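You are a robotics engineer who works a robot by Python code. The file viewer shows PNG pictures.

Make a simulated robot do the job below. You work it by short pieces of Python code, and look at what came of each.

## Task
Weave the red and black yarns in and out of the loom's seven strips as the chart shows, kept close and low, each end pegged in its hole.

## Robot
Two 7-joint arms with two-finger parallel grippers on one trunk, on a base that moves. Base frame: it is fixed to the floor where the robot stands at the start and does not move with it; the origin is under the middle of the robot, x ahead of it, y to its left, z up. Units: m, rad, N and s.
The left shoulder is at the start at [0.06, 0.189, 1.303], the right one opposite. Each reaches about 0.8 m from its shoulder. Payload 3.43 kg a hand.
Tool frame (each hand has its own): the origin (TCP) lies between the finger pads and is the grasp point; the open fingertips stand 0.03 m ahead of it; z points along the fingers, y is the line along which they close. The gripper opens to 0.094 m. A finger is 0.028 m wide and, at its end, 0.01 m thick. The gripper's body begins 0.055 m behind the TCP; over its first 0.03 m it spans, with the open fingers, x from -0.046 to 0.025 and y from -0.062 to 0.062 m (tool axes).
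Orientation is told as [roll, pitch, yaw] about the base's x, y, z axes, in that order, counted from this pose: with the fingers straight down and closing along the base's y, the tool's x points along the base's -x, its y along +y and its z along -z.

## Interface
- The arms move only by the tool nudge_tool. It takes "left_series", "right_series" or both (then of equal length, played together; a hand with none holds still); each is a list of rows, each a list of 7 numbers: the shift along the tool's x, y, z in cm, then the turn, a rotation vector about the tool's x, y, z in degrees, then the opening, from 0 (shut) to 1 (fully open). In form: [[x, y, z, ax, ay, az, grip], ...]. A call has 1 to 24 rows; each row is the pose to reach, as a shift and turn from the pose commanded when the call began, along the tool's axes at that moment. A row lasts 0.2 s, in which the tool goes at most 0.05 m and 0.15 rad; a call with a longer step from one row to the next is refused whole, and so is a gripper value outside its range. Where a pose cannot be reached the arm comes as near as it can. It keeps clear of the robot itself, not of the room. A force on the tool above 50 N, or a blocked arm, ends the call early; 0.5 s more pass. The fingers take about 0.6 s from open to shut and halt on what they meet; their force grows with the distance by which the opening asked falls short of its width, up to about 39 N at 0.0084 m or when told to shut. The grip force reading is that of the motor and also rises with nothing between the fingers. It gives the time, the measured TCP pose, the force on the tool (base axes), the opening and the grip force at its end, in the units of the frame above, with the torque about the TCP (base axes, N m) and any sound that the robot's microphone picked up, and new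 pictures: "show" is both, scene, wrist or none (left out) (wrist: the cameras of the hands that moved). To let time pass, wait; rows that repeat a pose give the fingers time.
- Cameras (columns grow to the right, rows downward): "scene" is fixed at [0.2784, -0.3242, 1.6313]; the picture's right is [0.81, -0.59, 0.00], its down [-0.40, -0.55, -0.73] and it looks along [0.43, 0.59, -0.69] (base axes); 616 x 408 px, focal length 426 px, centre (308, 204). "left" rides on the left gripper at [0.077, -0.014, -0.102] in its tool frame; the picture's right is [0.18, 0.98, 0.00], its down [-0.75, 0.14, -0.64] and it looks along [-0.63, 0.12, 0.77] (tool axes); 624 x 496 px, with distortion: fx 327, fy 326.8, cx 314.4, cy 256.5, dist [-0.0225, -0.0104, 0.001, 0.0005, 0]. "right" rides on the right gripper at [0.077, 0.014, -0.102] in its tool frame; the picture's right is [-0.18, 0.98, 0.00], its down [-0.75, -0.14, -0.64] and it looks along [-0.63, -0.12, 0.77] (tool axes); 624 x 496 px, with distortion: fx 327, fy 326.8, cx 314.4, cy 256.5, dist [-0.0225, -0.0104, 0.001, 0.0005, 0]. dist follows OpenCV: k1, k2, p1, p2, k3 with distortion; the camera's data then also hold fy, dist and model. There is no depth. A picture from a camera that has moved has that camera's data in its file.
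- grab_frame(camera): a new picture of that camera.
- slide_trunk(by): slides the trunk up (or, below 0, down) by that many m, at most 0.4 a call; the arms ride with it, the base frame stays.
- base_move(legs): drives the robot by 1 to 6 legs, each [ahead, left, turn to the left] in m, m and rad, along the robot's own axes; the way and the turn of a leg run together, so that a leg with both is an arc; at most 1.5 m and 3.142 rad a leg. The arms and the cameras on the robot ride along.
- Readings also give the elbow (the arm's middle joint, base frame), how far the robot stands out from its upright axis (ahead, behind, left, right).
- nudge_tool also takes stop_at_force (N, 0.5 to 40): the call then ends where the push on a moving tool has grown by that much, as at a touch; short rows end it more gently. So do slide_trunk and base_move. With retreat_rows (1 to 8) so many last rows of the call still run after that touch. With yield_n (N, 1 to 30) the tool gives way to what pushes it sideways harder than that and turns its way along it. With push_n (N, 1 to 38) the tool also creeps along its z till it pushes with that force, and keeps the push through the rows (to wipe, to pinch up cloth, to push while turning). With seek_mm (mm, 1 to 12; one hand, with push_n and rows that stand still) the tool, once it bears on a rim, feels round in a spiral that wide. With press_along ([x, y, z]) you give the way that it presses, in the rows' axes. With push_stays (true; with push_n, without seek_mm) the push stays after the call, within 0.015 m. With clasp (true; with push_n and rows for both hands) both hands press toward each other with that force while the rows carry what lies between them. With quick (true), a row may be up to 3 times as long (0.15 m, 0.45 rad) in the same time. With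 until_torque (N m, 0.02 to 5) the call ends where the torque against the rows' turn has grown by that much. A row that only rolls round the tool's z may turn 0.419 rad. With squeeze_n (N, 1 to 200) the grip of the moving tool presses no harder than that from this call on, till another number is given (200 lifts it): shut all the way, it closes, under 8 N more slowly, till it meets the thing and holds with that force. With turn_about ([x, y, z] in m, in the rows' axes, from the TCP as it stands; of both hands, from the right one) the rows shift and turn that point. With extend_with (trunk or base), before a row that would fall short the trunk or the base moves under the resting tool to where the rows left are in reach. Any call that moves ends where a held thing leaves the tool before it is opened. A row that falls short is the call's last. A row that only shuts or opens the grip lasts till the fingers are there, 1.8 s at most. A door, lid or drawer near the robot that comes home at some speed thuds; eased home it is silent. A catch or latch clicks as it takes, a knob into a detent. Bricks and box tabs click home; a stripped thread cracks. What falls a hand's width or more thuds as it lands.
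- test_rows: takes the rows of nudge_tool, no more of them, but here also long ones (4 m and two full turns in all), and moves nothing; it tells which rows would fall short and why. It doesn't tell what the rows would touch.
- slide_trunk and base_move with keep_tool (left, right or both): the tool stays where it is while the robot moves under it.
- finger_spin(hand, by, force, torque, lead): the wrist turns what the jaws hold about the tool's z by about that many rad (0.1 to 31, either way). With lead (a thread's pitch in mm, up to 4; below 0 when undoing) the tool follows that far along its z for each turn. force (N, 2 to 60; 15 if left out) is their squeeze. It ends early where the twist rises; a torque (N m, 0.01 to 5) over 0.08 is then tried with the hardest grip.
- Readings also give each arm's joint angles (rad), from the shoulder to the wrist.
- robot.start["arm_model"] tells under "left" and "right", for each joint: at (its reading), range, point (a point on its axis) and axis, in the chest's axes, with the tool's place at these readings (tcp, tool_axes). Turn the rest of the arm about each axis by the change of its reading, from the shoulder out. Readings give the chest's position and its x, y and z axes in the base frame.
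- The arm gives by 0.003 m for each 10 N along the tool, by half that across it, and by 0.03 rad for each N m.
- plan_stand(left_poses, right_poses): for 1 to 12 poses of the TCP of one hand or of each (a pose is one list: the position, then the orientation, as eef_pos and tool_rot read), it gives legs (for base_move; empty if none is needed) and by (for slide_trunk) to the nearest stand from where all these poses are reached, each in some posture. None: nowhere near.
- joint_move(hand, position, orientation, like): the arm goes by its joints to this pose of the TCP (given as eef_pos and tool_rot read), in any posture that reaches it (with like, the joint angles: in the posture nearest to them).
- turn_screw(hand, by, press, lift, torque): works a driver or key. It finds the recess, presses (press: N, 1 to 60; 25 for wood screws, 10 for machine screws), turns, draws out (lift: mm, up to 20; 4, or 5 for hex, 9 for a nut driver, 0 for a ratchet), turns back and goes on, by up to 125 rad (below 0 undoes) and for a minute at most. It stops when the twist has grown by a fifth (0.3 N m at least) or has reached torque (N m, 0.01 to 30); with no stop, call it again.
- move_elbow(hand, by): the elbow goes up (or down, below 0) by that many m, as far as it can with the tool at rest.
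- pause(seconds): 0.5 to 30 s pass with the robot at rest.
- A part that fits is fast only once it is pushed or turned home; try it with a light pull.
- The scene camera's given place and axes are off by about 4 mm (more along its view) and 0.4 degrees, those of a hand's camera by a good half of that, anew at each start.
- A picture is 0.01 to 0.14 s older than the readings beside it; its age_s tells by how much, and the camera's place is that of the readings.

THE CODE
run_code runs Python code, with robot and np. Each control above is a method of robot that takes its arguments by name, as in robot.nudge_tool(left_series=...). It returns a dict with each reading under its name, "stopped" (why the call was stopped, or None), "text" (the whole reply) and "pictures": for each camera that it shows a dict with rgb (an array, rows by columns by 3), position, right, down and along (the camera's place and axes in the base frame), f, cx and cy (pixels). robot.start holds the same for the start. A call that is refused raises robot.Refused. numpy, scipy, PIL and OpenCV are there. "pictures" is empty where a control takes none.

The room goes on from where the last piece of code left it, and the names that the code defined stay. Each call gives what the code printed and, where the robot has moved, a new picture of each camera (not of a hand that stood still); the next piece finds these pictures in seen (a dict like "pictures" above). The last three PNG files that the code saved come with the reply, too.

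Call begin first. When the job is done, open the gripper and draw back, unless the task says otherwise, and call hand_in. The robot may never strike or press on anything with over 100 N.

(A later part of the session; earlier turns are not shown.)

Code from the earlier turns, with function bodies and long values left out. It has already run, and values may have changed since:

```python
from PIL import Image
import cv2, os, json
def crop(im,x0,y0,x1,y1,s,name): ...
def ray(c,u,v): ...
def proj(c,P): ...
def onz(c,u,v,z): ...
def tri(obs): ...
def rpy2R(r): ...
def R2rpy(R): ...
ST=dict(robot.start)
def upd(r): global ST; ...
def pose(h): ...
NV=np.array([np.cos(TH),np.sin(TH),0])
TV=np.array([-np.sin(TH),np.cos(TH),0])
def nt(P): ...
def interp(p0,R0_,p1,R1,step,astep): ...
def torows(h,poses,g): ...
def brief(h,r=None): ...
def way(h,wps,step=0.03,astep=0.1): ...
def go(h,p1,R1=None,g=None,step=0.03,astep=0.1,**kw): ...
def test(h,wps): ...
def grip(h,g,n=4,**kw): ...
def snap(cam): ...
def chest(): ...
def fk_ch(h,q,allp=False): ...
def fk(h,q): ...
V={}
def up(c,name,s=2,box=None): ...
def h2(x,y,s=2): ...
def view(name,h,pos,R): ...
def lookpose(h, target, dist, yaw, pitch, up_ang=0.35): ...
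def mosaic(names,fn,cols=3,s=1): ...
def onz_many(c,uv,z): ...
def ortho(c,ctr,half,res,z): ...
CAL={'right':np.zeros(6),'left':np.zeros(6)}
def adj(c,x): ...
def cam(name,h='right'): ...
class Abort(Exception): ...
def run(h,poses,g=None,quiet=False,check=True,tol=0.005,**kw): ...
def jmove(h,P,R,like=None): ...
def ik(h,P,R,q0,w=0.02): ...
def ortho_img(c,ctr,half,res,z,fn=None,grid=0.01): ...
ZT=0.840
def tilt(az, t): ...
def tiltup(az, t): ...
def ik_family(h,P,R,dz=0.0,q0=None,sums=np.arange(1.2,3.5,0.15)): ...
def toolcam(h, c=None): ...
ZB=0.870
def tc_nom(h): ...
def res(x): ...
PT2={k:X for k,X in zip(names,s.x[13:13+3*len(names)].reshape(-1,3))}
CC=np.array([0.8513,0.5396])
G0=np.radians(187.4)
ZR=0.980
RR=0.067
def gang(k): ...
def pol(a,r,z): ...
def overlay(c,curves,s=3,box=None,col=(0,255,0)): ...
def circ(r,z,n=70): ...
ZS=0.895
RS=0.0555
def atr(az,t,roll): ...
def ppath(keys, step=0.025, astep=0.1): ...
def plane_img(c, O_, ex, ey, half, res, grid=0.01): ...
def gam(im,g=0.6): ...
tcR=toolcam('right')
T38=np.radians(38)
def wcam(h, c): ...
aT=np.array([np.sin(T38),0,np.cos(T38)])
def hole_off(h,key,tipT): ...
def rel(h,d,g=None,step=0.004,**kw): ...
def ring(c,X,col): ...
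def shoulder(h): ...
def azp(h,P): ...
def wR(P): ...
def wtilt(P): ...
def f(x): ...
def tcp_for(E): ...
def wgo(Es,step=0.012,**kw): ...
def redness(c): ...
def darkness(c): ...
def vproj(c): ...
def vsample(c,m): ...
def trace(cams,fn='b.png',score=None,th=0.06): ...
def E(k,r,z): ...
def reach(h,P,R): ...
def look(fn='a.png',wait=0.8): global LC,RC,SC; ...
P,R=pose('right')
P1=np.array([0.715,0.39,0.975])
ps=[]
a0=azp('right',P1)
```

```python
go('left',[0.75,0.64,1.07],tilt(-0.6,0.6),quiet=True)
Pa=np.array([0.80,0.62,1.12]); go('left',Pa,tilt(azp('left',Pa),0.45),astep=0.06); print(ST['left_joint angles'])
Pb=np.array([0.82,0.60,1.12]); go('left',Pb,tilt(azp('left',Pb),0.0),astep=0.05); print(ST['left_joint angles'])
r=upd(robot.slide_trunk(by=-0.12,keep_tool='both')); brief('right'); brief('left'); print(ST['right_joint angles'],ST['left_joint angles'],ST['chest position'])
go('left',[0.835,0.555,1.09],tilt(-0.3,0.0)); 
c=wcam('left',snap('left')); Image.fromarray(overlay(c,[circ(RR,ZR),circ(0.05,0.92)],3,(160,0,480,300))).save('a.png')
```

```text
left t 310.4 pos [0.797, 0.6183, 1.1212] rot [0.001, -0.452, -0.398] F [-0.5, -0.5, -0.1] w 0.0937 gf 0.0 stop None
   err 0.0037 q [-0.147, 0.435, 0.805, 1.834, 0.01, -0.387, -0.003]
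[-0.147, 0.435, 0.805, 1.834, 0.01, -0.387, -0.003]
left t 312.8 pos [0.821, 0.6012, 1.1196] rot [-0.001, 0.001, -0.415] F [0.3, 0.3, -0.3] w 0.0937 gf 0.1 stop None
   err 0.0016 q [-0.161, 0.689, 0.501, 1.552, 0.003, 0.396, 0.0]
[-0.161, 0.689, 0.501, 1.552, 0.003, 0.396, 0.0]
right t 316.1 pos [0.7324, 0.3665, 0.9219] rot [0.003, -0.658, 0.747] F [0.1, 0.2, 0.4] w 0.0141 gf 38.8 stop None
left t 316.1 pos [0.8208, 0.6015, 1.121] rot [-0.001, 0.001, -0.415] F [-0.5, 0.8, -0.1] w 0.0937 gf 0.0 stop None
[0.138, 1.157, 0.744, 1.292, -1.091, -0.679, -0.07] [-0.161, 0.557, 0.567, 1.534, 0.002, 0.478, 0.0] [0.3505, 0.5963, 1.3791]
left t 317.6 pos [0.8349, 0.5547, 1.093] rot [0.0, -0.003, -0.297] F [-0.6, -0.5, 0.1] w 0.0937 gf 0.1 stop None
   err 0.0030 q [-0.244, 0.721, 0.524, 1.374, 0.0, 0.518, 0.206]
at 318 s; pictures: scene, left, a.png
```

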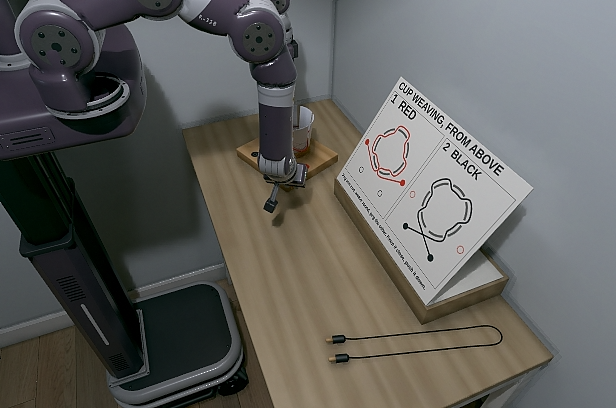

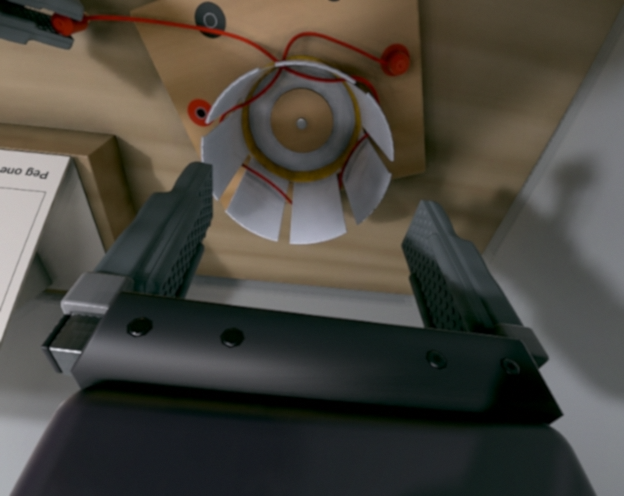

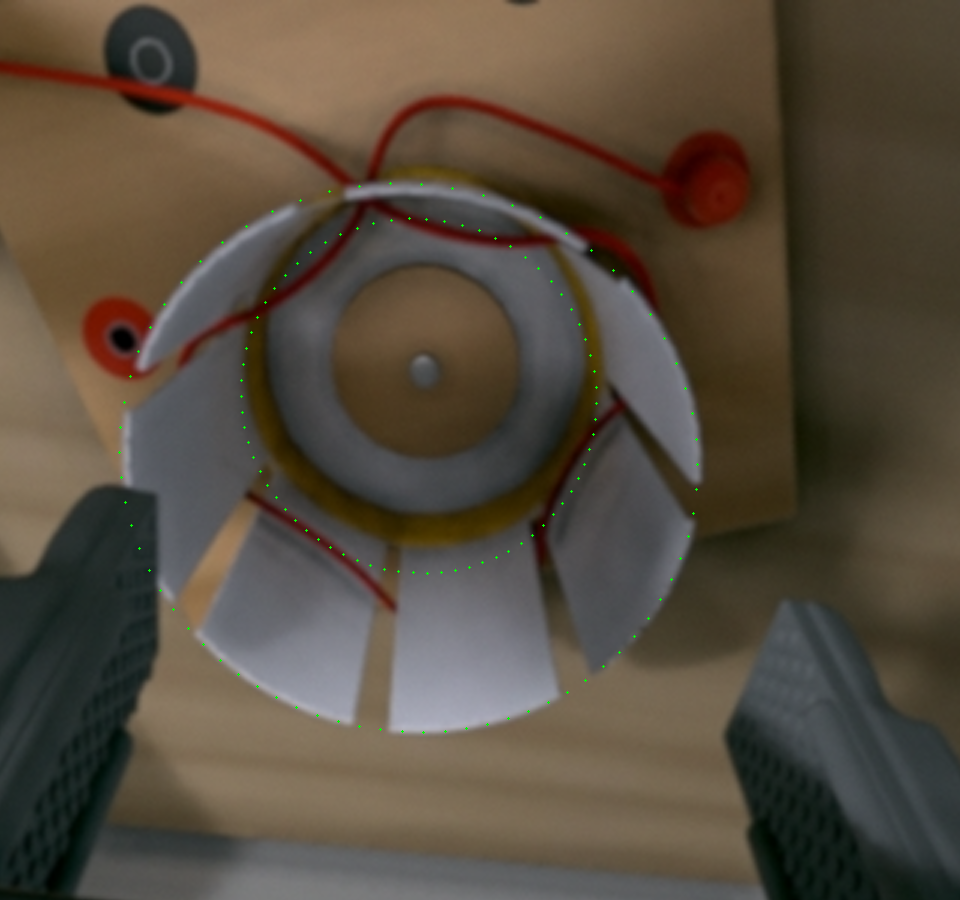

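```python
def push_in(h,k,az,d=0.038,zt=0.930,g=0.08,zup=1.025,pic=None,F=4):
    P=pol(gang(k),d,zup); R=tilt(az,0)
    go(h,P,R,g=g,step=0.02,astep=0.12,quiet=True)
    go(h,pol(gang(k),d,0.965),R,step=0.012,quiet=True)
    e=pol(gang(k),d,0.965)-pose(h)[0]
    r=go(h,pol(gang(k),d,zt),R,step=0.003,stop_at_force=F)
    if pic: V[pic]=wcam(h,snap(h))
    go(h,pol(gang(k),d-0.006,zup),R,step=0.015,quiet=True)
push_in('left',2.5,np.radians(-44),pic='k1')
def topview(h='left',az=-0.3,fn='a.png'):
    go(h,[0.835,0.555 if h=='left' else 0.53,1.09],tilt(az,0.0),g=1.0,quiet=True,astep=0.12)
    c=wcam(h,snap(h)); u,v=proj(c,[CC[0],CC[1],0.92])[0]; u=int(u); v=int(max(v,150))
    Image.fromarray(cv2.resize(gam(np.asarray(c['rgb'])[v-150:v+150,u-160:u+160][::-1,::-1],0.8),None,fx=3,fy=3,interpolation=cv2.INTER_CUBIC)).save(fn); return c
topview()
up(V['k1'],'b.png',2)
```

```text
left t 323.5 pos [0.8767, 0.5129, 0.9299] rot [0.003, -0.002, -0.768] F [-0.2, 0.2, -0.4] w 0.008 gf 0.1 stop None
   err 0.0019 q [-0.279, 1.422, 0.328, 0.791, -0.005, 0.599, -0.225]
at 327 s; pictures: scene, left, a.png, b.png
```

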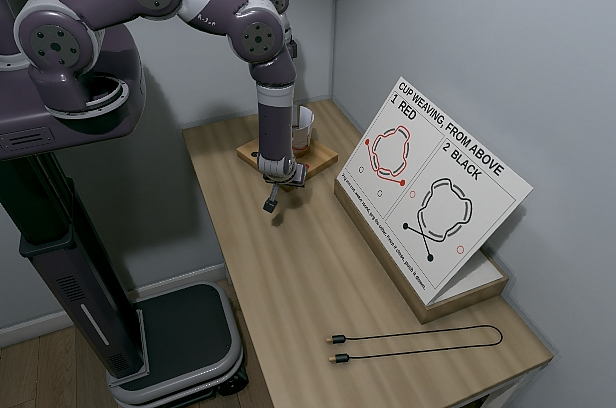

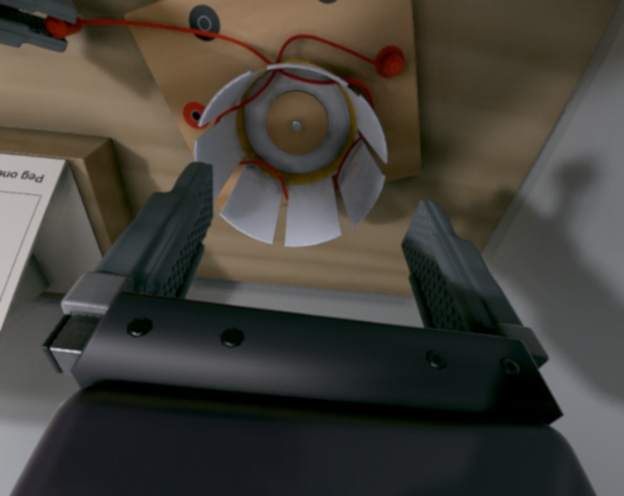

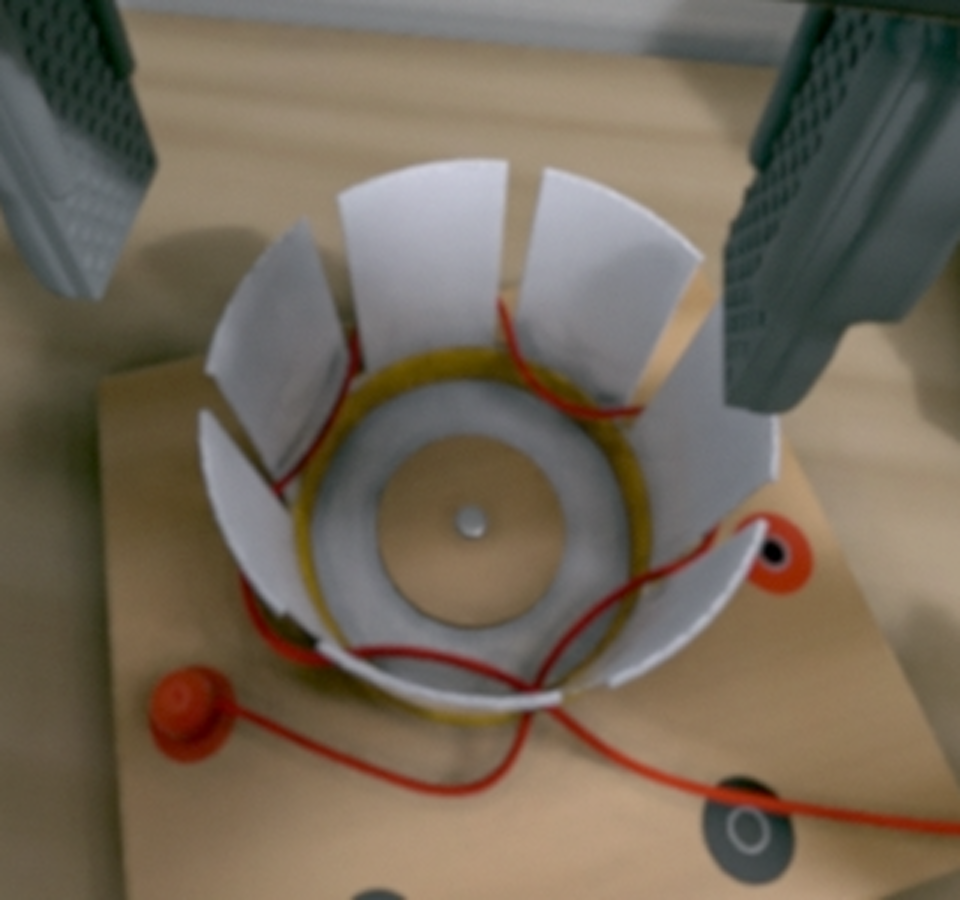

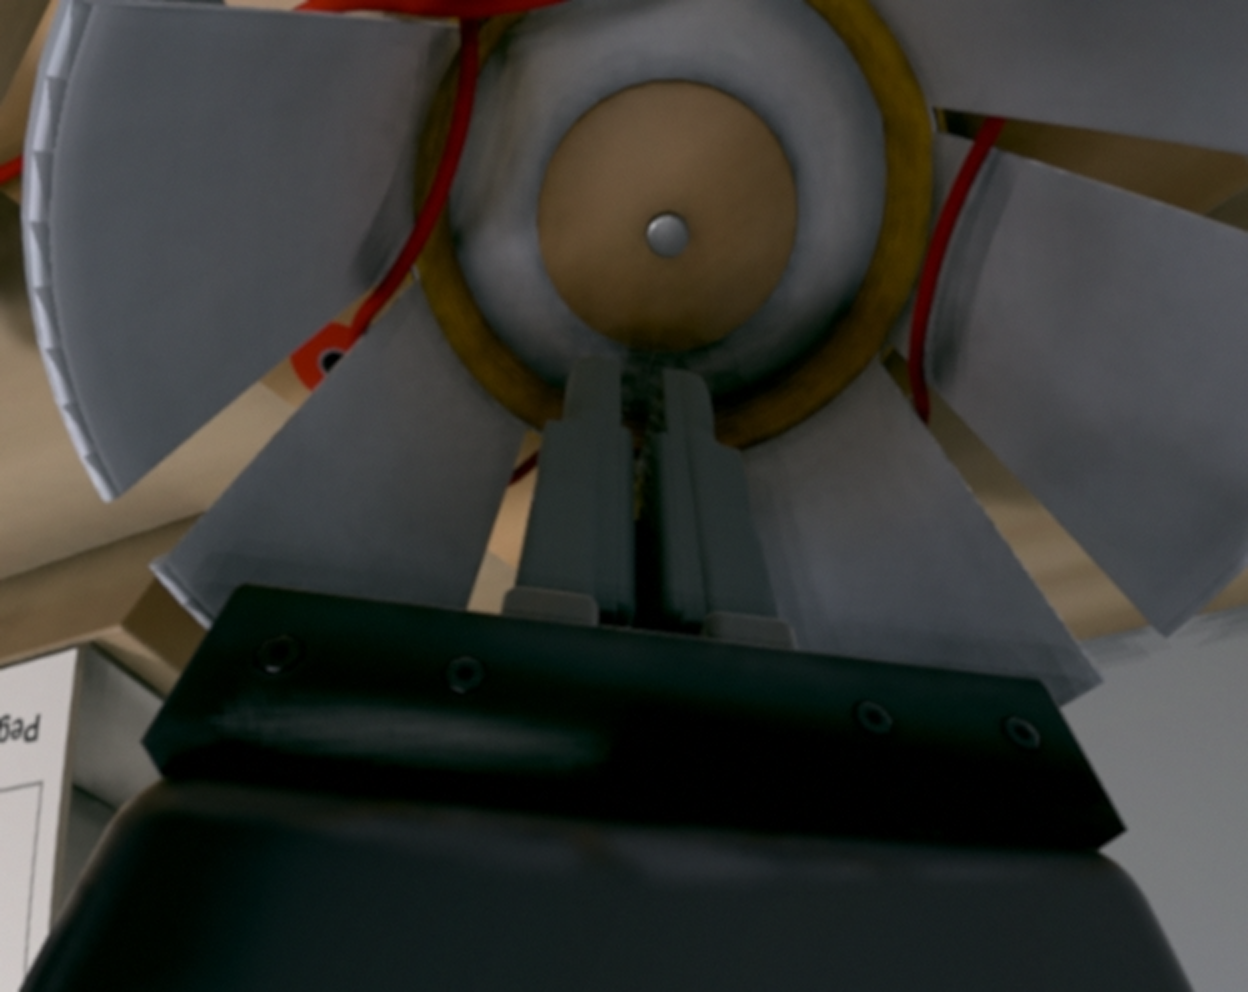

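```python
def topsnap(fn='a.png',h='left'):
    c=wcam(h,snap(h)); u,v=proj(c,[CC[0],CC[1],0.92])[0]; u=int(np.clip(u,180,444)); v=int(max(v,130))
    im=cv2.resize(gam(np.asarray(c['rgb'])[v-130:v+130,u-180:u+180][::-1,::-1],0.8),None,fx=2.5,fy=2.5,interpolation=cv2.INTER_CUBIC)
    if fn: Image.fromarray(im).save(fn)
    return im
dpull=np.array([-0.25,-0.968,0])
rel('right',dpull*0.02+[0,0,-0.015],step=0.003,stop_at_force=3)
ims=[topsnap(None)]
for i in range(3):
    r=rel('right',dpull*0.012,step=0.0015,stop_at_force=3); ims.append(topsnap(None))
    if r['stopped']: break
while len(ims)<4: ims.append(ims[-1]*0)
Image.fromarray(np.vstack([np.hstack(ims[:2]),np.hstack(ims[2:])])).save('a.png')
```

```text
right t 329.0 pos [0.7279, 0.3461, 0.9081] rot [0.004, -0.656, 0.749] F [0.6, -0.2, -0.1] w 0.0141 gf 39.3 stop None
   err 0.0016 q [0.201, 1.225, 0.71, 1.246, -1.162, -0.672, -0.058]
right t 331.0 pos [0.7254, 0.3359, 0.9084] rot [0.004, -0.656, 0.749] F [1.6, 0.2, 0.2] w 0.0141 gf 39.0 stop None
   err 0.0015 q [0.239, 1.232, 0.698, 1.248, -1.204, -0.67, -0.052]
right t 333.3 pos [0.7216, 0.3203, 0.909] rot [0.004, -0.656, 0.749] F [0.4, 0.1, -0.6] w 0.0141 gf 39.0 stop None
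   err 0.0041 q [0.279, 1.241, 0.679, 1.248, -1.257, -0.665, -0.038]
right t 335.3 pos [0.7211, 0.312, 0.9062] rot [0.005, -0.656, 0.747] F [-0.1, 0.2, -0.5] w 0.0141 gf 38.8 stop None
   err 0.0050 q [0.309, 1.258, 0.66, 1.239, -1.3, -0.661, -0.021]
at 335 s; pictures: scene, right, a.png
```

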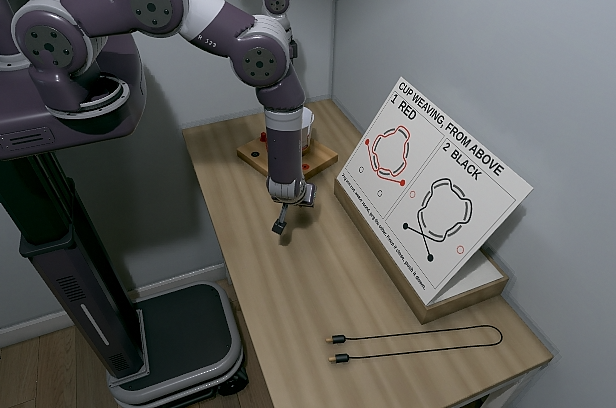

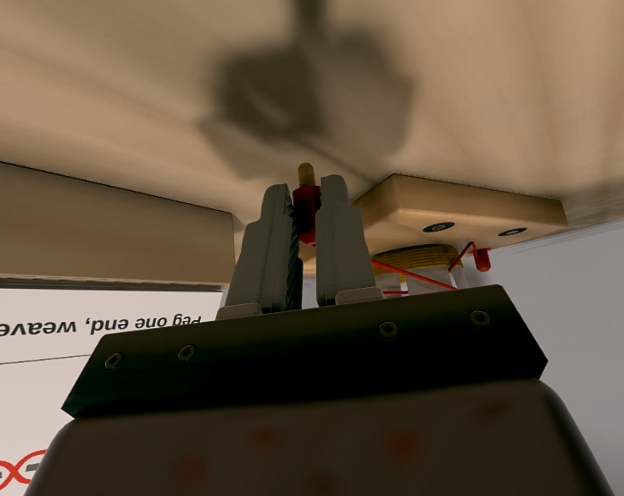

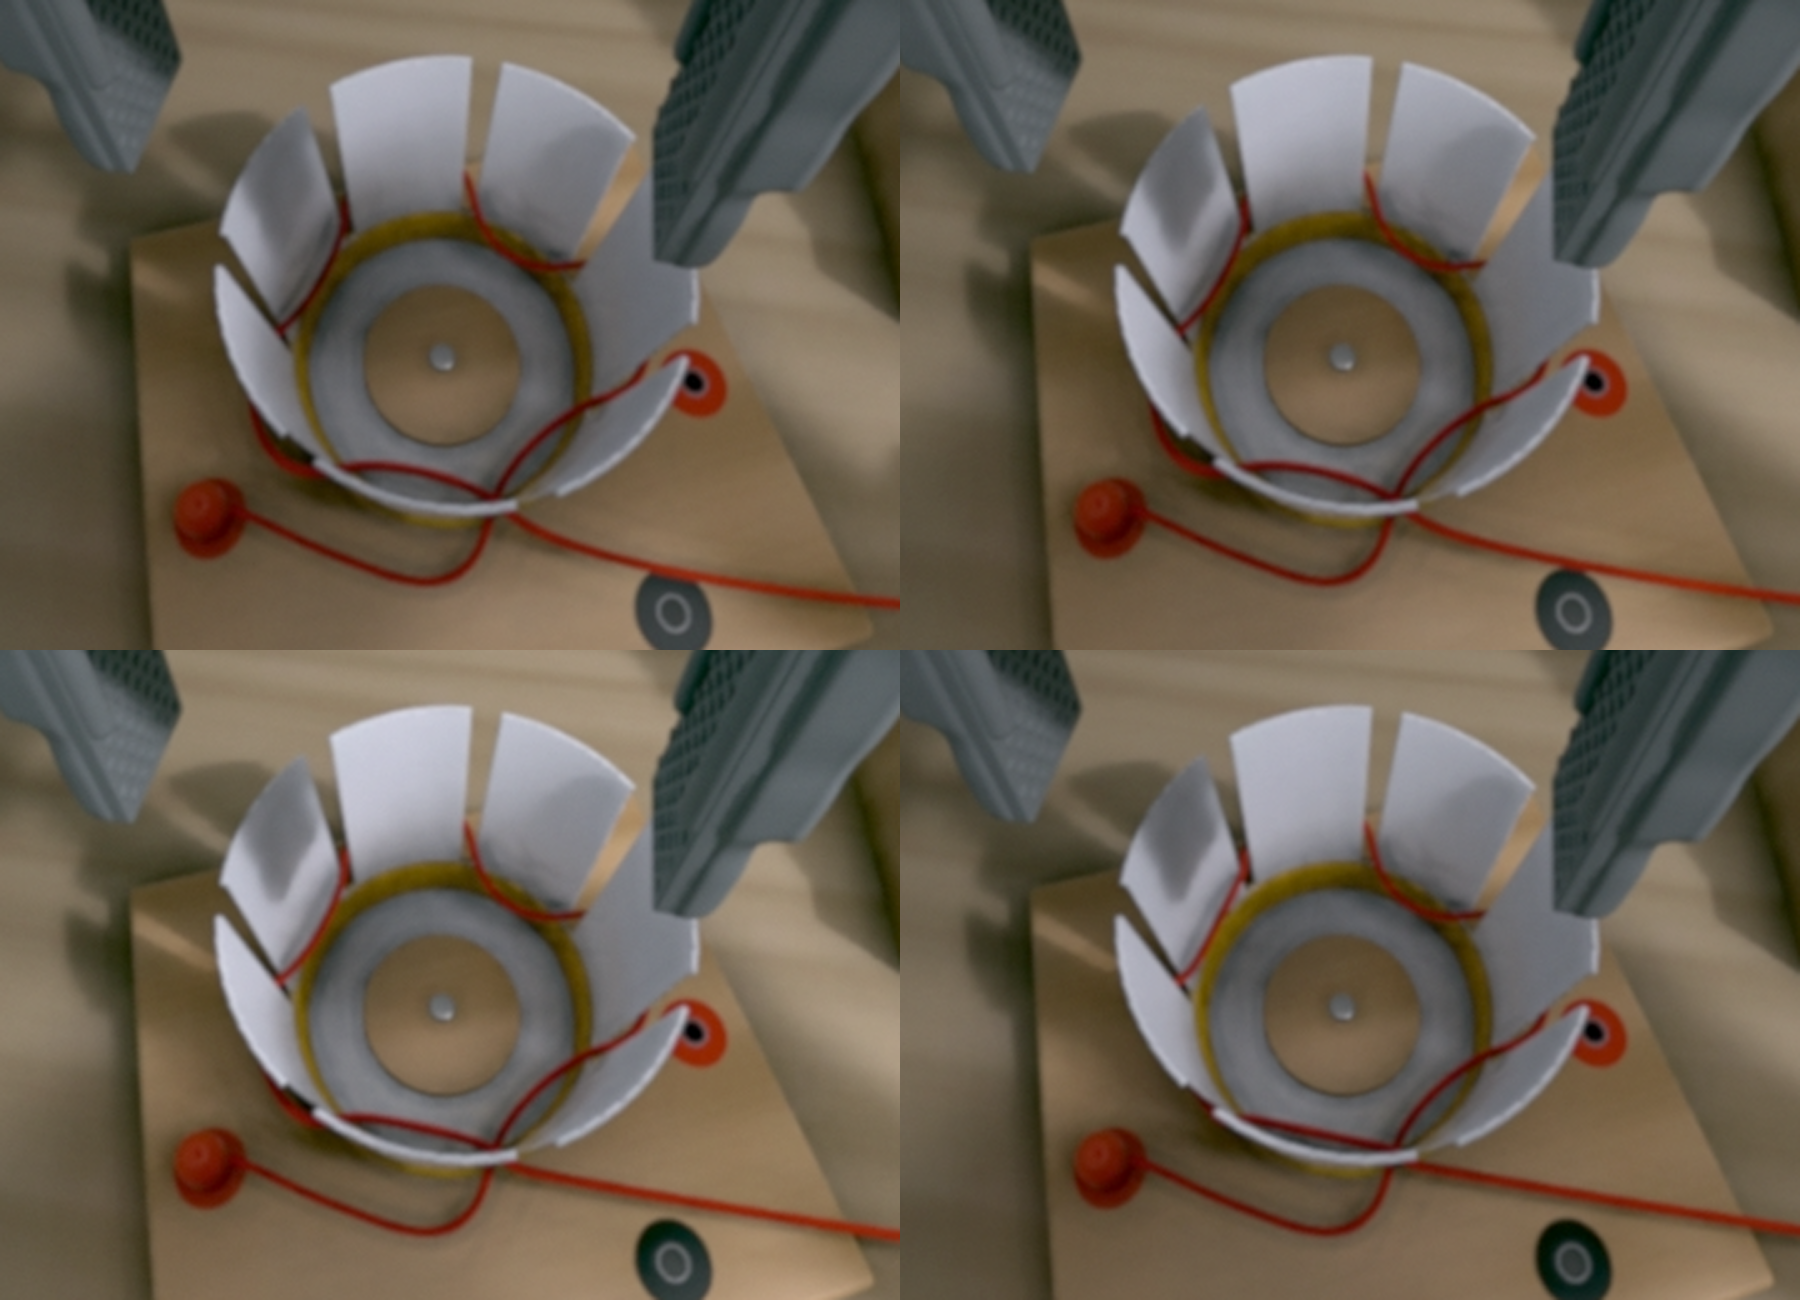

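```python
ims=[]
for i in range(4):
    r=rel('right',dpull*0.009,step=0.0012,stop_at_force=2.5); r2=upd(robot.pause(seconds=0.6)); print(r2['right_force']); ims.append(topsnap(None))
    if r['stopped'] or np.linalg.norm(r2['right_force'])>2: break
while len(ims)<4: ims.append(ims[-1]*0)
Image.fromarray(np.vstack([np.hstack(ims[:2]),np.hstack(ims[2:])])).save('a.png')
```

```text
right t 337.3 pos [0.7167, 0.302, 0.9072] rot [0.004, -0.656, 0.749] F [1.4, 1.7, 0.7] w 0.0141 gf 38.7 stop None
   err 0.0027 q [0.339, 1.26, 0.649, 1.243, -1.333, -0.66, -0.016]
[0.0, 1.3, -0.4]
right t 340.2 pos [0.7153, 0.2981, 0.9092] rot [0.004, -0.656, 0.749] F [0.6, 2.6, 0.0] w 0.0141 gf 39.1 stop stopped in row 8 (right hand): the force on the tool changed by as much as was asked; the commanded pose now lies on the row's line, as far along as the tool got
   err 0.0056 q [0.356, 1.264, 0.639, 1.244, -1.358, -0.66, -0.007]
[1.2, 2.3, -0.1]
at 341 s; pictures: scene, right, a.png
```

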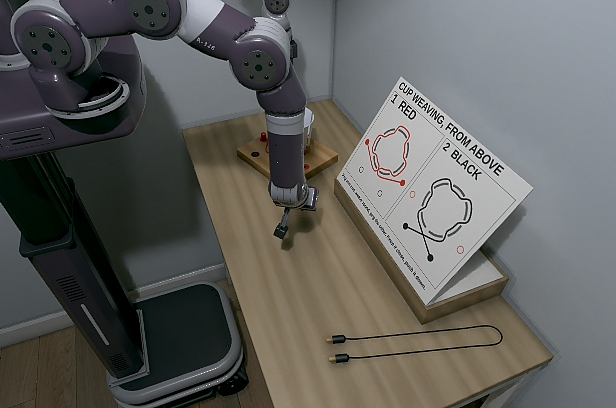

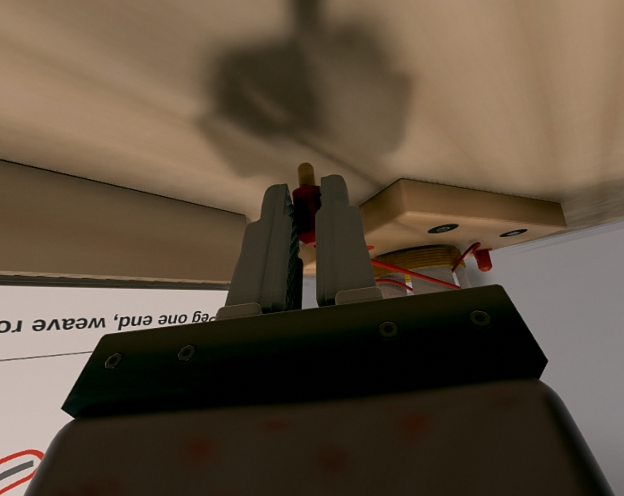

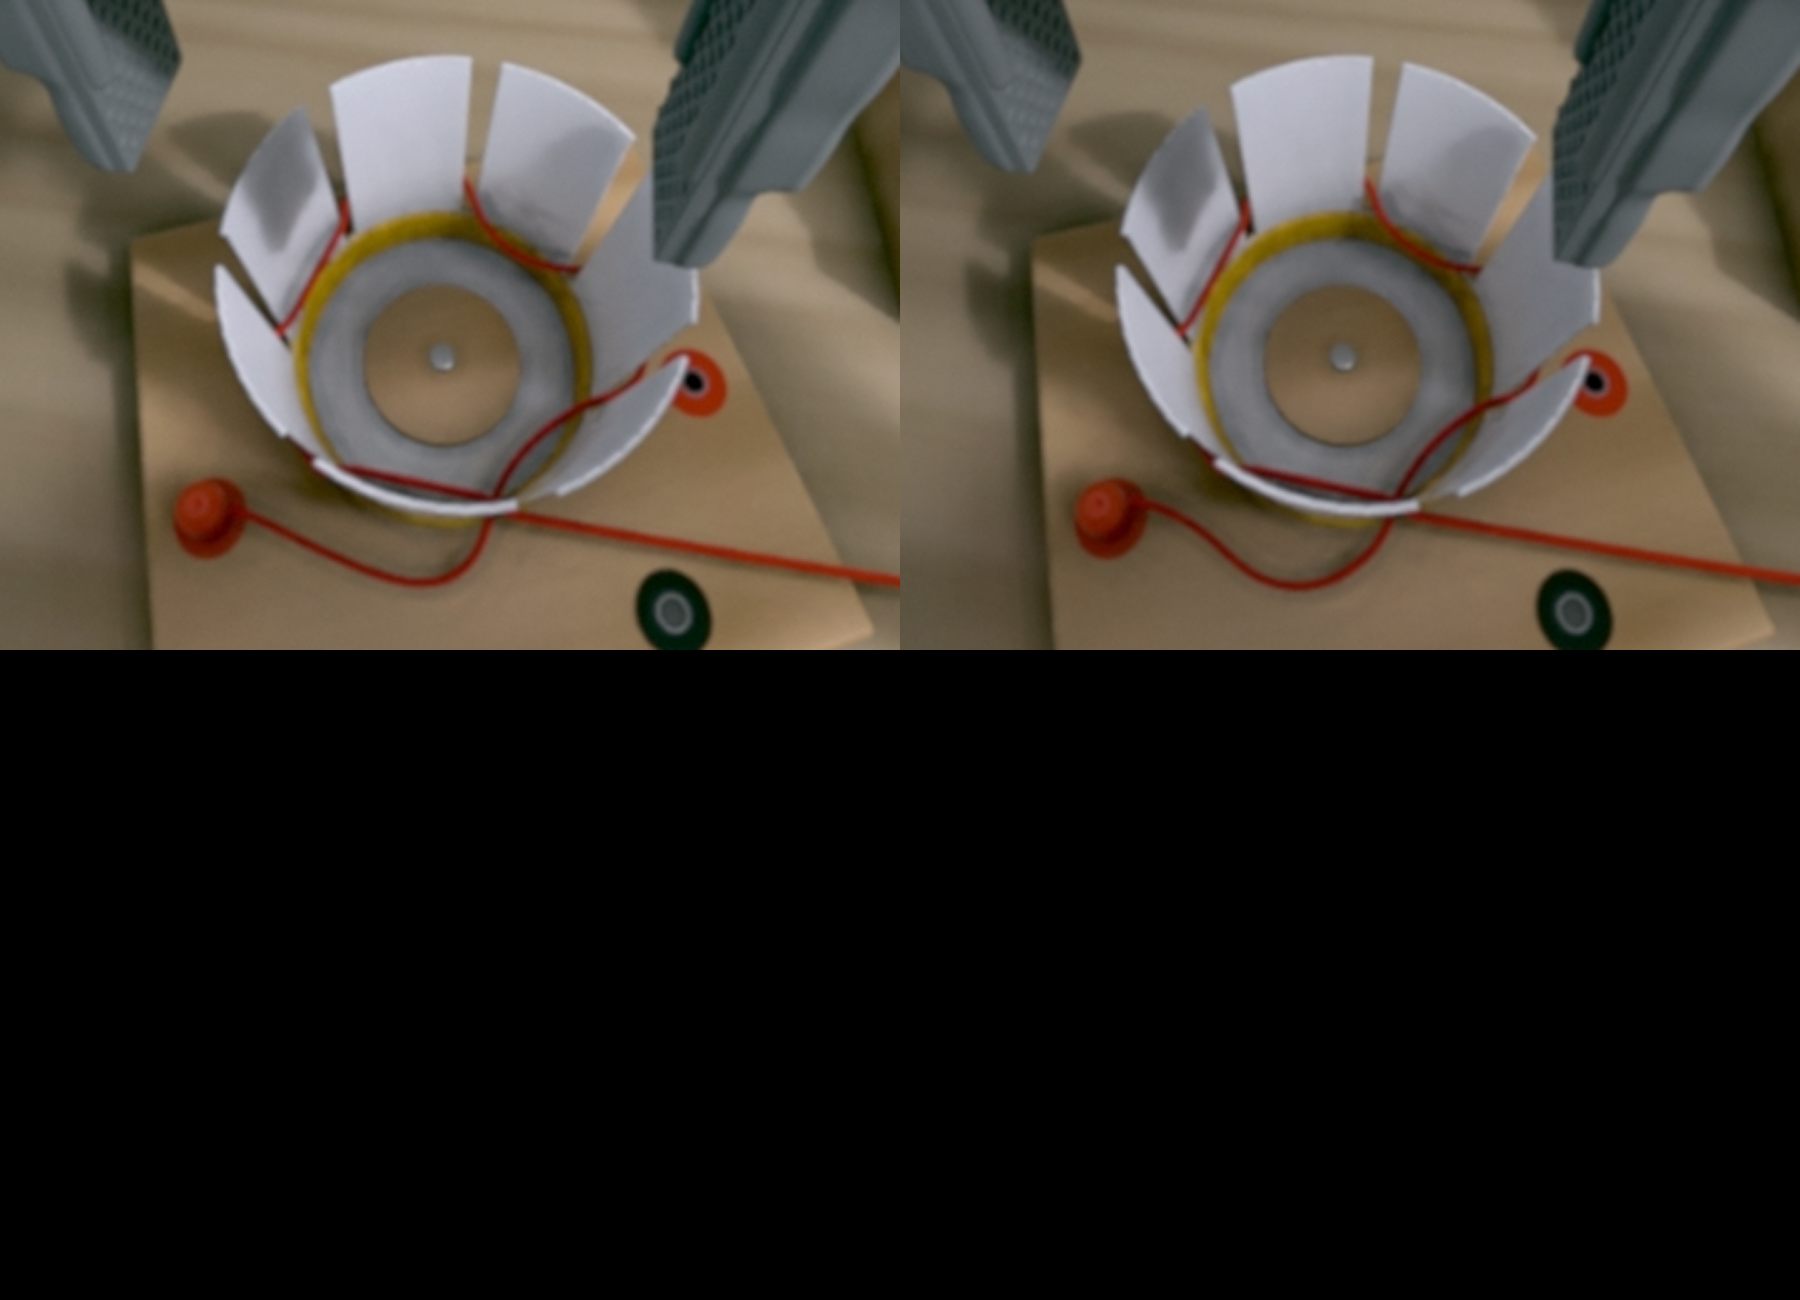

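```python
rel('right',-dpull*0.015,step=0.003)
c=adj(V['s0'],CAL['scene'])
bFL=onz(c,334,195,ZT); bFR=onz(c,422,324,ZT); print(nt(bFL),nt(bFR),nt(onz(c,500,295,ZT)))
def on_t(c,u,v,t):
    o,d=ray(c,u,v); return o+d*(t-o@TV)/(d@TV)
tL=nt(bFL)[1]
print(nt(on_t(c,336.5,178,tL-0.005)),nt(on_t(c,401.5,76.5,tL-0.005)))
def boxpts(x,y,z,n=5):
    g=np.stack(np.meshgrid(np.linspace(*x,n),np.linspace(*y,2*n-1),np.linspace(*z,n)),-1).reshape(-1,3); return g
def gpts(h,w):
    s=1 if h=='right' else -1
    parts={'body':boxpts((-0.028,0.026),(-0.062,0.062),(-0.125,-0.055)),'box':boxpts((-0.06,-0.02),(-0.028,0.028),(-0.115,-0.06)),
     'cam':boxpts((0.06,0.108),(0.014*s-0.022,0.014*s+0.022),(-0.135,-0.085)),'wrist':boxpts((-0.045,0.045),(-0.045,0.045),(-0.25,-0.125)),
     'fing':np.vstack([boxpts((-0.015,0.015),(w/2,w/2+0.016),(-0.055,0.01),3),boxpts((-0.015,0.015),(-w/2-0.016,-w/2),(-0.055,0.01),3),boxpts((-0.0135,0.0135),(w/2,w/2+0.01),(0.01,0.03),3),boxpts((-0.0135,0.0135),(-w/2-0.01,-w/2),(0.01,0.03),3)])}
    return parts
UB=np.array([np.cos(G0-np.pi),np.sin(G0-np.pi)]); VB=np.array([-UB[1],UB[0]])
def sdbox(q,lo,hi):
    d=np.maximum(np.array(lo)-q,q-np.array(hi)); return np.linalg.norm(np.maximum(d,0),axis=1)+np.minimum(d.max(1),0)
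def dists(Q):
    d=Q[:,:2]-CC; r=np.linalg.norm(d,axis=1); zc=np.clip(Q[:,2],ZB,ZR); rw=RS+(zc-ZS)*0.135
    out={'cup':np.hypot(r-rw,Q[:,2]-zc),'table':Q[:,2]-ZT}
    out['board']=sdbox(np.stack([d@UB,d@VB,Q[:,2]],1),[-0.125,-0.112,0.8],[0.09,0.112,ZB])
    n=Q@NV;t=Q@TV; out['wall']=np.minimum(1.012-t,0.95-n)
    out['chartbox']=sdbox(np.stack([n,t,Q[:,2]],1),[0.735,0.10,0.8],[0.94,0.54,0.895])
    a=np.array([0.745,0.89]);b=np.array([0.91,1.13]);u=(b-a)/np.linalg.norm(b-a);w=np.stack([n-a[0],Q[:,2]-a[1]],1)
    out['chart']=sdbox(np.stack([w@u,w@np.array([-u[1],u[0]]),t],1),[0,-0.01,0.10],[np.linalg.norm(b-a),0.005,0.535])
    return out
def clear(h,poses,w=0.015,th=0.02):
    res={}
    for i,(P,R) in enumerate(poses):
        for pn,Q in gpts(h,w).items():
            for on,dd in dists(P+Q@R.T).items():
                m=dd.min()
                if m<th and m<res.get((pn,on),(9,))[0]: res[(pn,on)]=(round(float(m),4),i)
    print('clearances',res); return res
keys=[list(pose('right')[0])+[0.75,T38,0],[0.76,0.38,0.96,0.5,0.6,0],[0.83,0.40,0.98,0.25,0.55,0],[0.915,0.445,0.975,0.15,0.5,0],[0.925,0.445,0.965,0.15,0.5,0],[0.89,0.41,0.95,0.3,0.55,0],[0.83,0.415,0.945,0.7,T38,0]]
ps=ppath(keys,step=0.008,astep=0.06); clear('right',ps)
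Ri=tilt(0.75,T38); clear('right',[(PT2['rR']-Ri@np.array([0.009,0,0.047])-[0,0,0.011],Ri)])
```

```text
right t 342.3 pos [0.7181, 0.3124, 0.9093] rot [0.002, -0.656, 0.749] F [-0.2, 0.6, -0.3] w 0.0141 gf 38.4 stop None
   err 0.0011 q [0.312, 1.244, 0.667, 1.251, -1.293, -0.661, -0.031]
[0.7395 0.527  0.84  ] [0.7453 0.0972 0.84  ] [0.944  0.0945 0.84  ]
[0.7414 0.522  0.9044] [0.8932 0.522  1.164 ]
clearances {('fing', 'cup'): (0.018, 34), ('body', 'cup'): (0.0108, 40)}
clearances {('fing', 'board'): (-0.0001, 0)}
at 342 s; pictures: scene, right
```

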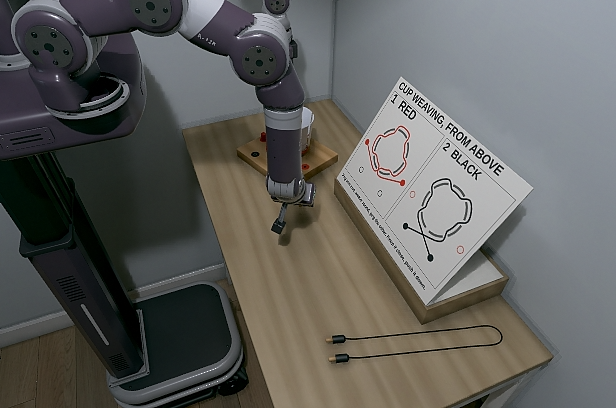

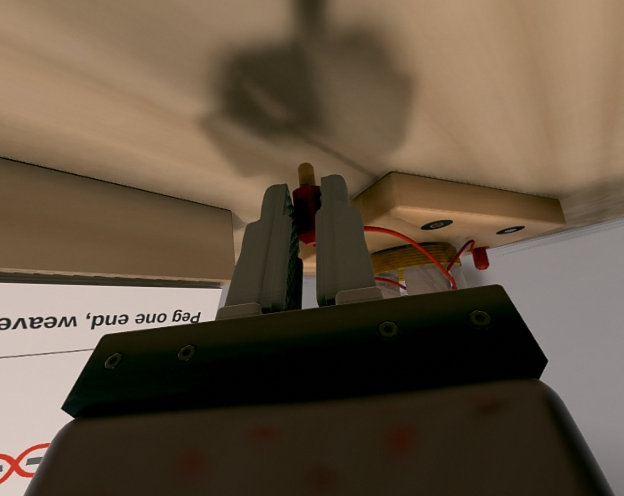

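```python
def dists(Q):
    d=Q[:,:2]-CC; r=np.linalg.norm(d,axis=1); zc=np.clip(Q[:,2],ZB,ZR); rw=RS+(zc-ZS)*0.135
    out={'cup':np.hypot(r-rw,Q[:,2]-zc),'table':Q[:,2]-ZT}
    out['board']=sdbox(np.stack([d@UB,d@VB,Q[:,2]],1),[-0.125,-0.112,0.8],[0.09,0.112,ZB])
    n=Q@NV;t=Q@TV; out['wall']=np.minimum(1.012-t,0.95-n)
    out['chartbox']=sdbox(np.stack([n,t,Q[:,2]],1),[0.737,0.09,0.8],[0.945,0.53,0.905])
    a=np.array([0.741,0.904]);b=np.array([0.893,1.164]);u=(b-a)/np.linalg.norm(b-a);w=np.stack([n-a[0],Q[:,2]-a[1]],1)
    out['chart']=sdbox(np.stack([w@u,w@np.array([-u[1],u[0]]),t],1),[0,-0.01,0.09],[np.linalg.norm(b-a),0.005,0.527])
    return out
go('left',[0.81,0.62,1.15],tilt(-1.0,0.0))
keys=[list(pose('right')[0])+[0.75,T38,0],[0.755,0.345,0.955,0.5,0.6,0],[0.84,0.375,0.975,0.25,0.55,0],[0.92,0.435,0.972,0.15,0.5,0],[0.935,0.45,0.965,0.15,0.5,0]]
ps=ppath(keys,step=0.008,astep=0.06); res=clear('right',ps)
assert all(v[0]>0.008 for v in res.values())
run('right',ps); print(ST['right_joint angles'])
upd(robot.pause(seconds=0.6)); topsnap('a.png')
```

```text
left t 344.4 pos [0.8084, 0.6204, 1.1514] rot [0.003, 0.001, -0.998] F [0.0, 0.0, 0.5] w 0.0937 gf 0.1 stop None
   err 0.0022 q [-0.129, 0.431, 0.585, 1.627, -0.009, 0.497, -0.602]
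clearances {}
right t 352.7 pos [0.9336, 0.4495, 0.9645] rot [-0.003, -0.5, 0.148] F [0.2, 0.7, 1.1] w 0.0142 gf 39.7 stop None
   err 0.0016 q [-0.337, 1.583, -0.176, 1.251, -0.997, -0.037, 0.935]
[-0.337, 1.583, -0.176, 1.251, -0.997, -0.037, 0.935]
at 354 s; pictures: scene, right, left, a.png
```

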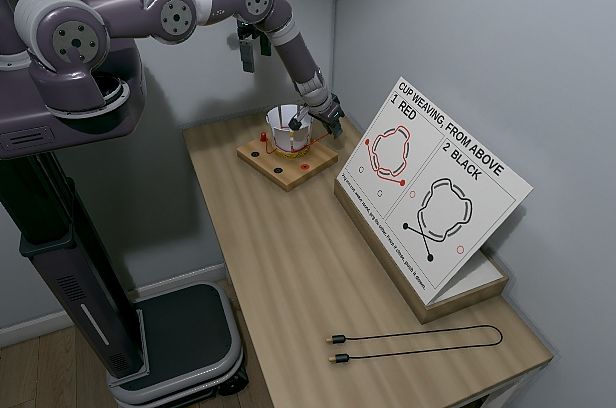

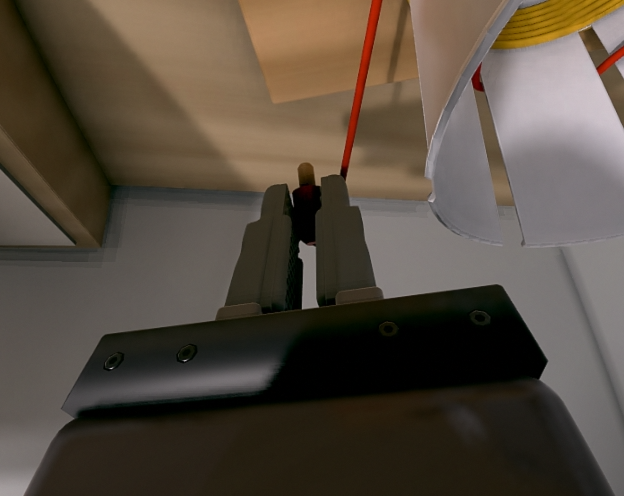

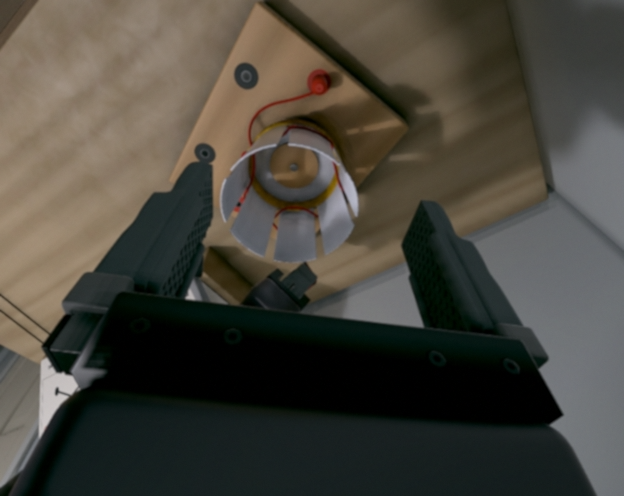

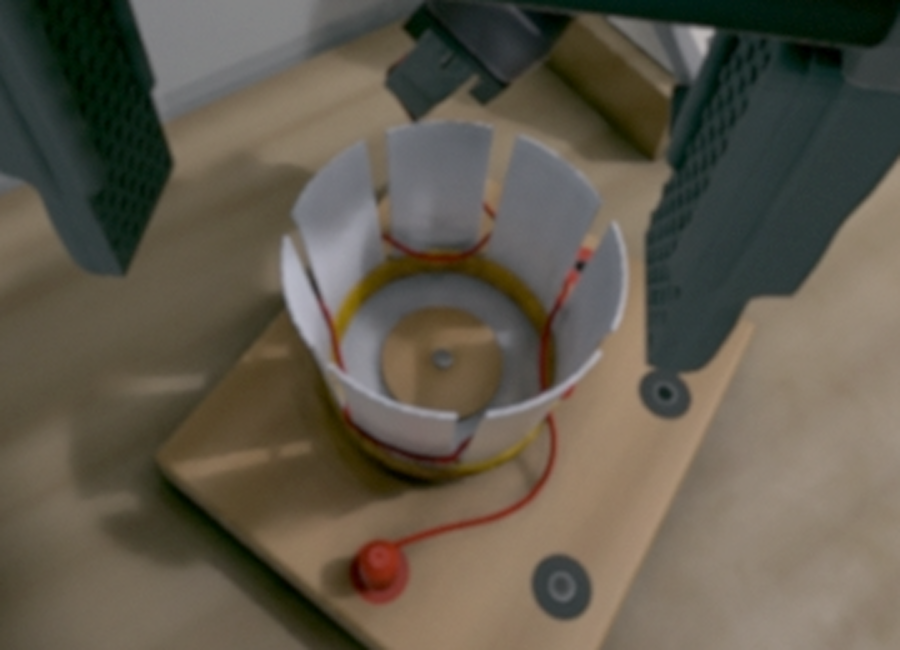

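```python
keys=[[0.935,0.45,0.965,0.15,0.5,0],[0.935,0.435,0.95,0.1,T38,0],[0.92,0.415,0.932,0.12,T38,0],[0.865,0.405,0.932,0.35,T38,0]]
ps=ppath(keys,step=0.006,astep=0.04); res=clear('right',ps)
assert all(v[0]>0.008 for v in res.values())
run('right',ps); print(ST['right_joint angles'])
upd(robot.pause(seconds=0.6)); up(snap('scene'),'a.png',6,(230,90,370,210))
```

```text
clearances {('body', 'cup'): (0.0006, 9), ('cam', 'cup'): (0.0133, 4)}
Traceback (most recent call last):
  File "code76", line 4, in <module>
    assert all(v[0]>0.008 for v in res.values())
           ~~~^^^^^^^^^^^^^^^^^^^^^^^^^^^^^^^^^^
AssertionError
at 354 s; pictures: none, as the robot has not moved
```

```python
keys=[[0.935,0.45,0.965,0.15,0.5,0],[0.935,0.425,0.96,0.05,0.6,0],[0.92,0.402,0.935,0.05,T38,0],[0.865,0.397,0.935,0.35,T38,0]]
ps=ppath(keys,step=0.006,astep=0.04); res=clear('right',ps,th=0.03)
assert all(v[0]>0.008 for v in res.values())
run('right',ps); print(ST['right_joint angles'])
upd(robot.pause(seconds=0.6)); up(snap('scene'),'a.png',6,(230,90,370,210))
```

```text
clearances {('body', 'cup'): (0.0017, 7), ('cam', 'cup'): (0.0215, 1), ('fing', 'cup'): (0.0271, 0), ('body', 'chart'): (0.0176, 13)}
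Traceback (most recent call last):
  File "code77", line 4, in <module>
    assert all(v[0]>0.008 for v in res.values())
           ~~~^^^^^^^^^^^^^^^^^^^^^^^^^^^^^^^^^^
AssertionError
at 354 s; pictures: none, as the robot has not moved
```

```python
keys=[[0.935,0.45,0.965,0.15,0.5,0],[0.935,0.425,0.968,0.08,0.56,0],[0.925,0.398,0.96,0.05,T38,0],[0.905,0.394,0.935,0.1,T38,0],[0.865,0.397,0.935,0.35,T38,0]]
ps=ppath(keys,step=0.006,astep=0.04); res=clear('right',ps,th=0.03)
assert all(v[0]>0.008 for v in res.values())
run('right',ps); print(ST['right_joint angles'])
upd(robot.pause(seconds=0.6)); up(snap('scene'),'a.png',6,(230,90,370,210))
```

```text
clearances {('body', 'cup'): (0.0151, 7), ('cam', 'cup'): (0.0241, 0), ('fing', 'cup'): (0.027, 0), ('body', 'chart'): (0.0133, 15)}
right t 358.5 pos [0.8654, 0.3974, 0.9377] rot [0.005, -0.657, 0.35] F [-0.2, -0.3, -0.3] w 0.0141 gf 39.5 stop None
   err 0.0028 q [-0.145, 1.56, -0.096, 1.545, -0.565, -0.541, 0.12]
[-0.145, 1.56, -0.096, 1.545, -0.565, -0.541, 0.12]
at 359 s; pictures: scene, right, a.png
```

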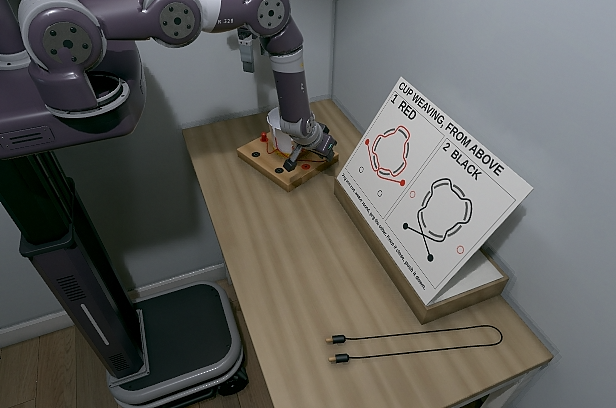

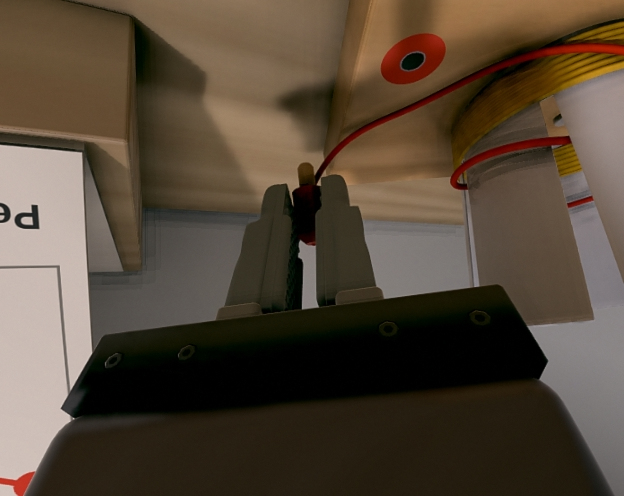

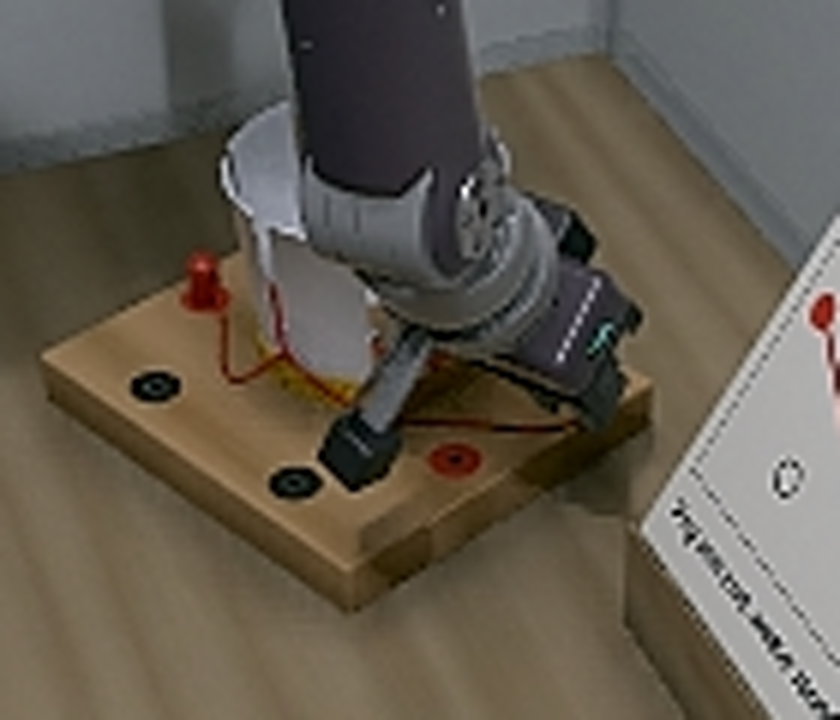

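```python
def tip_from(uv,tc=None):
    tc=tc or tcR
    o,d=ray(tc,uv[0],uv[1]+8); p0=np.array([0.0084,0,0.0477])
    A_=np.stack([d,-aT],1); s_,t_=np.linalg.lstsq(A_,p0-o,rcond=None)[0]
    return o+d*s_+0.0037*aT
tipT2=tip_from((305.8,163)); print(tipT2)
Ri=tilt(0.75,T38); Pi=PT2['rR']-Ri@tipT2
keys=[list(pose('right')[0])+[0.35,T38,0],[0.835,0.41,0.935,0.65,T38,0],list(Pi+[0,0,0.016])+[0.75,T38,0]]
ps=ppath(keys,step=0.005,astep=0.04); res=clear('right',ps,th=0.03)
assert all(v[0]>0.008 for v in res.values())
run('right',ps); print(ST['right_joint angles'])
off,c=hole_off('right','rR',tipT2); up(c,'a.png',4,(180,60,440,280))
```

```text
[0.0115 0.0001 0.0517]
clearances {('body', 'cup'): (0.0298, 0), ('body', 'chart'): (0.0286, 0), ('fing', 'cup'): (0.0232, 13)}
right t 362.4 pos [0.8161, 0.4286, 0.9329] rot [0.004, -0.665, 0.748] F [0.1, -1.0, -0.1] w 0.0141 gf 39.2 stop None
   err 0.0014 q [-0.103, 1.543, -0.058, 1.606, -0.962, -0.639, 0.07]
[-0.103, 1.543, -0.058, 1.606, -0.962, -0.639, 0.07]
hole [0.8361 0.4426 0.8703] r 365 tip [0.8326 0.4443 0.8852] off [ 0.0034 -0.0018 -0.0149]
at 362 s; pictures: scene, right, a.png
```

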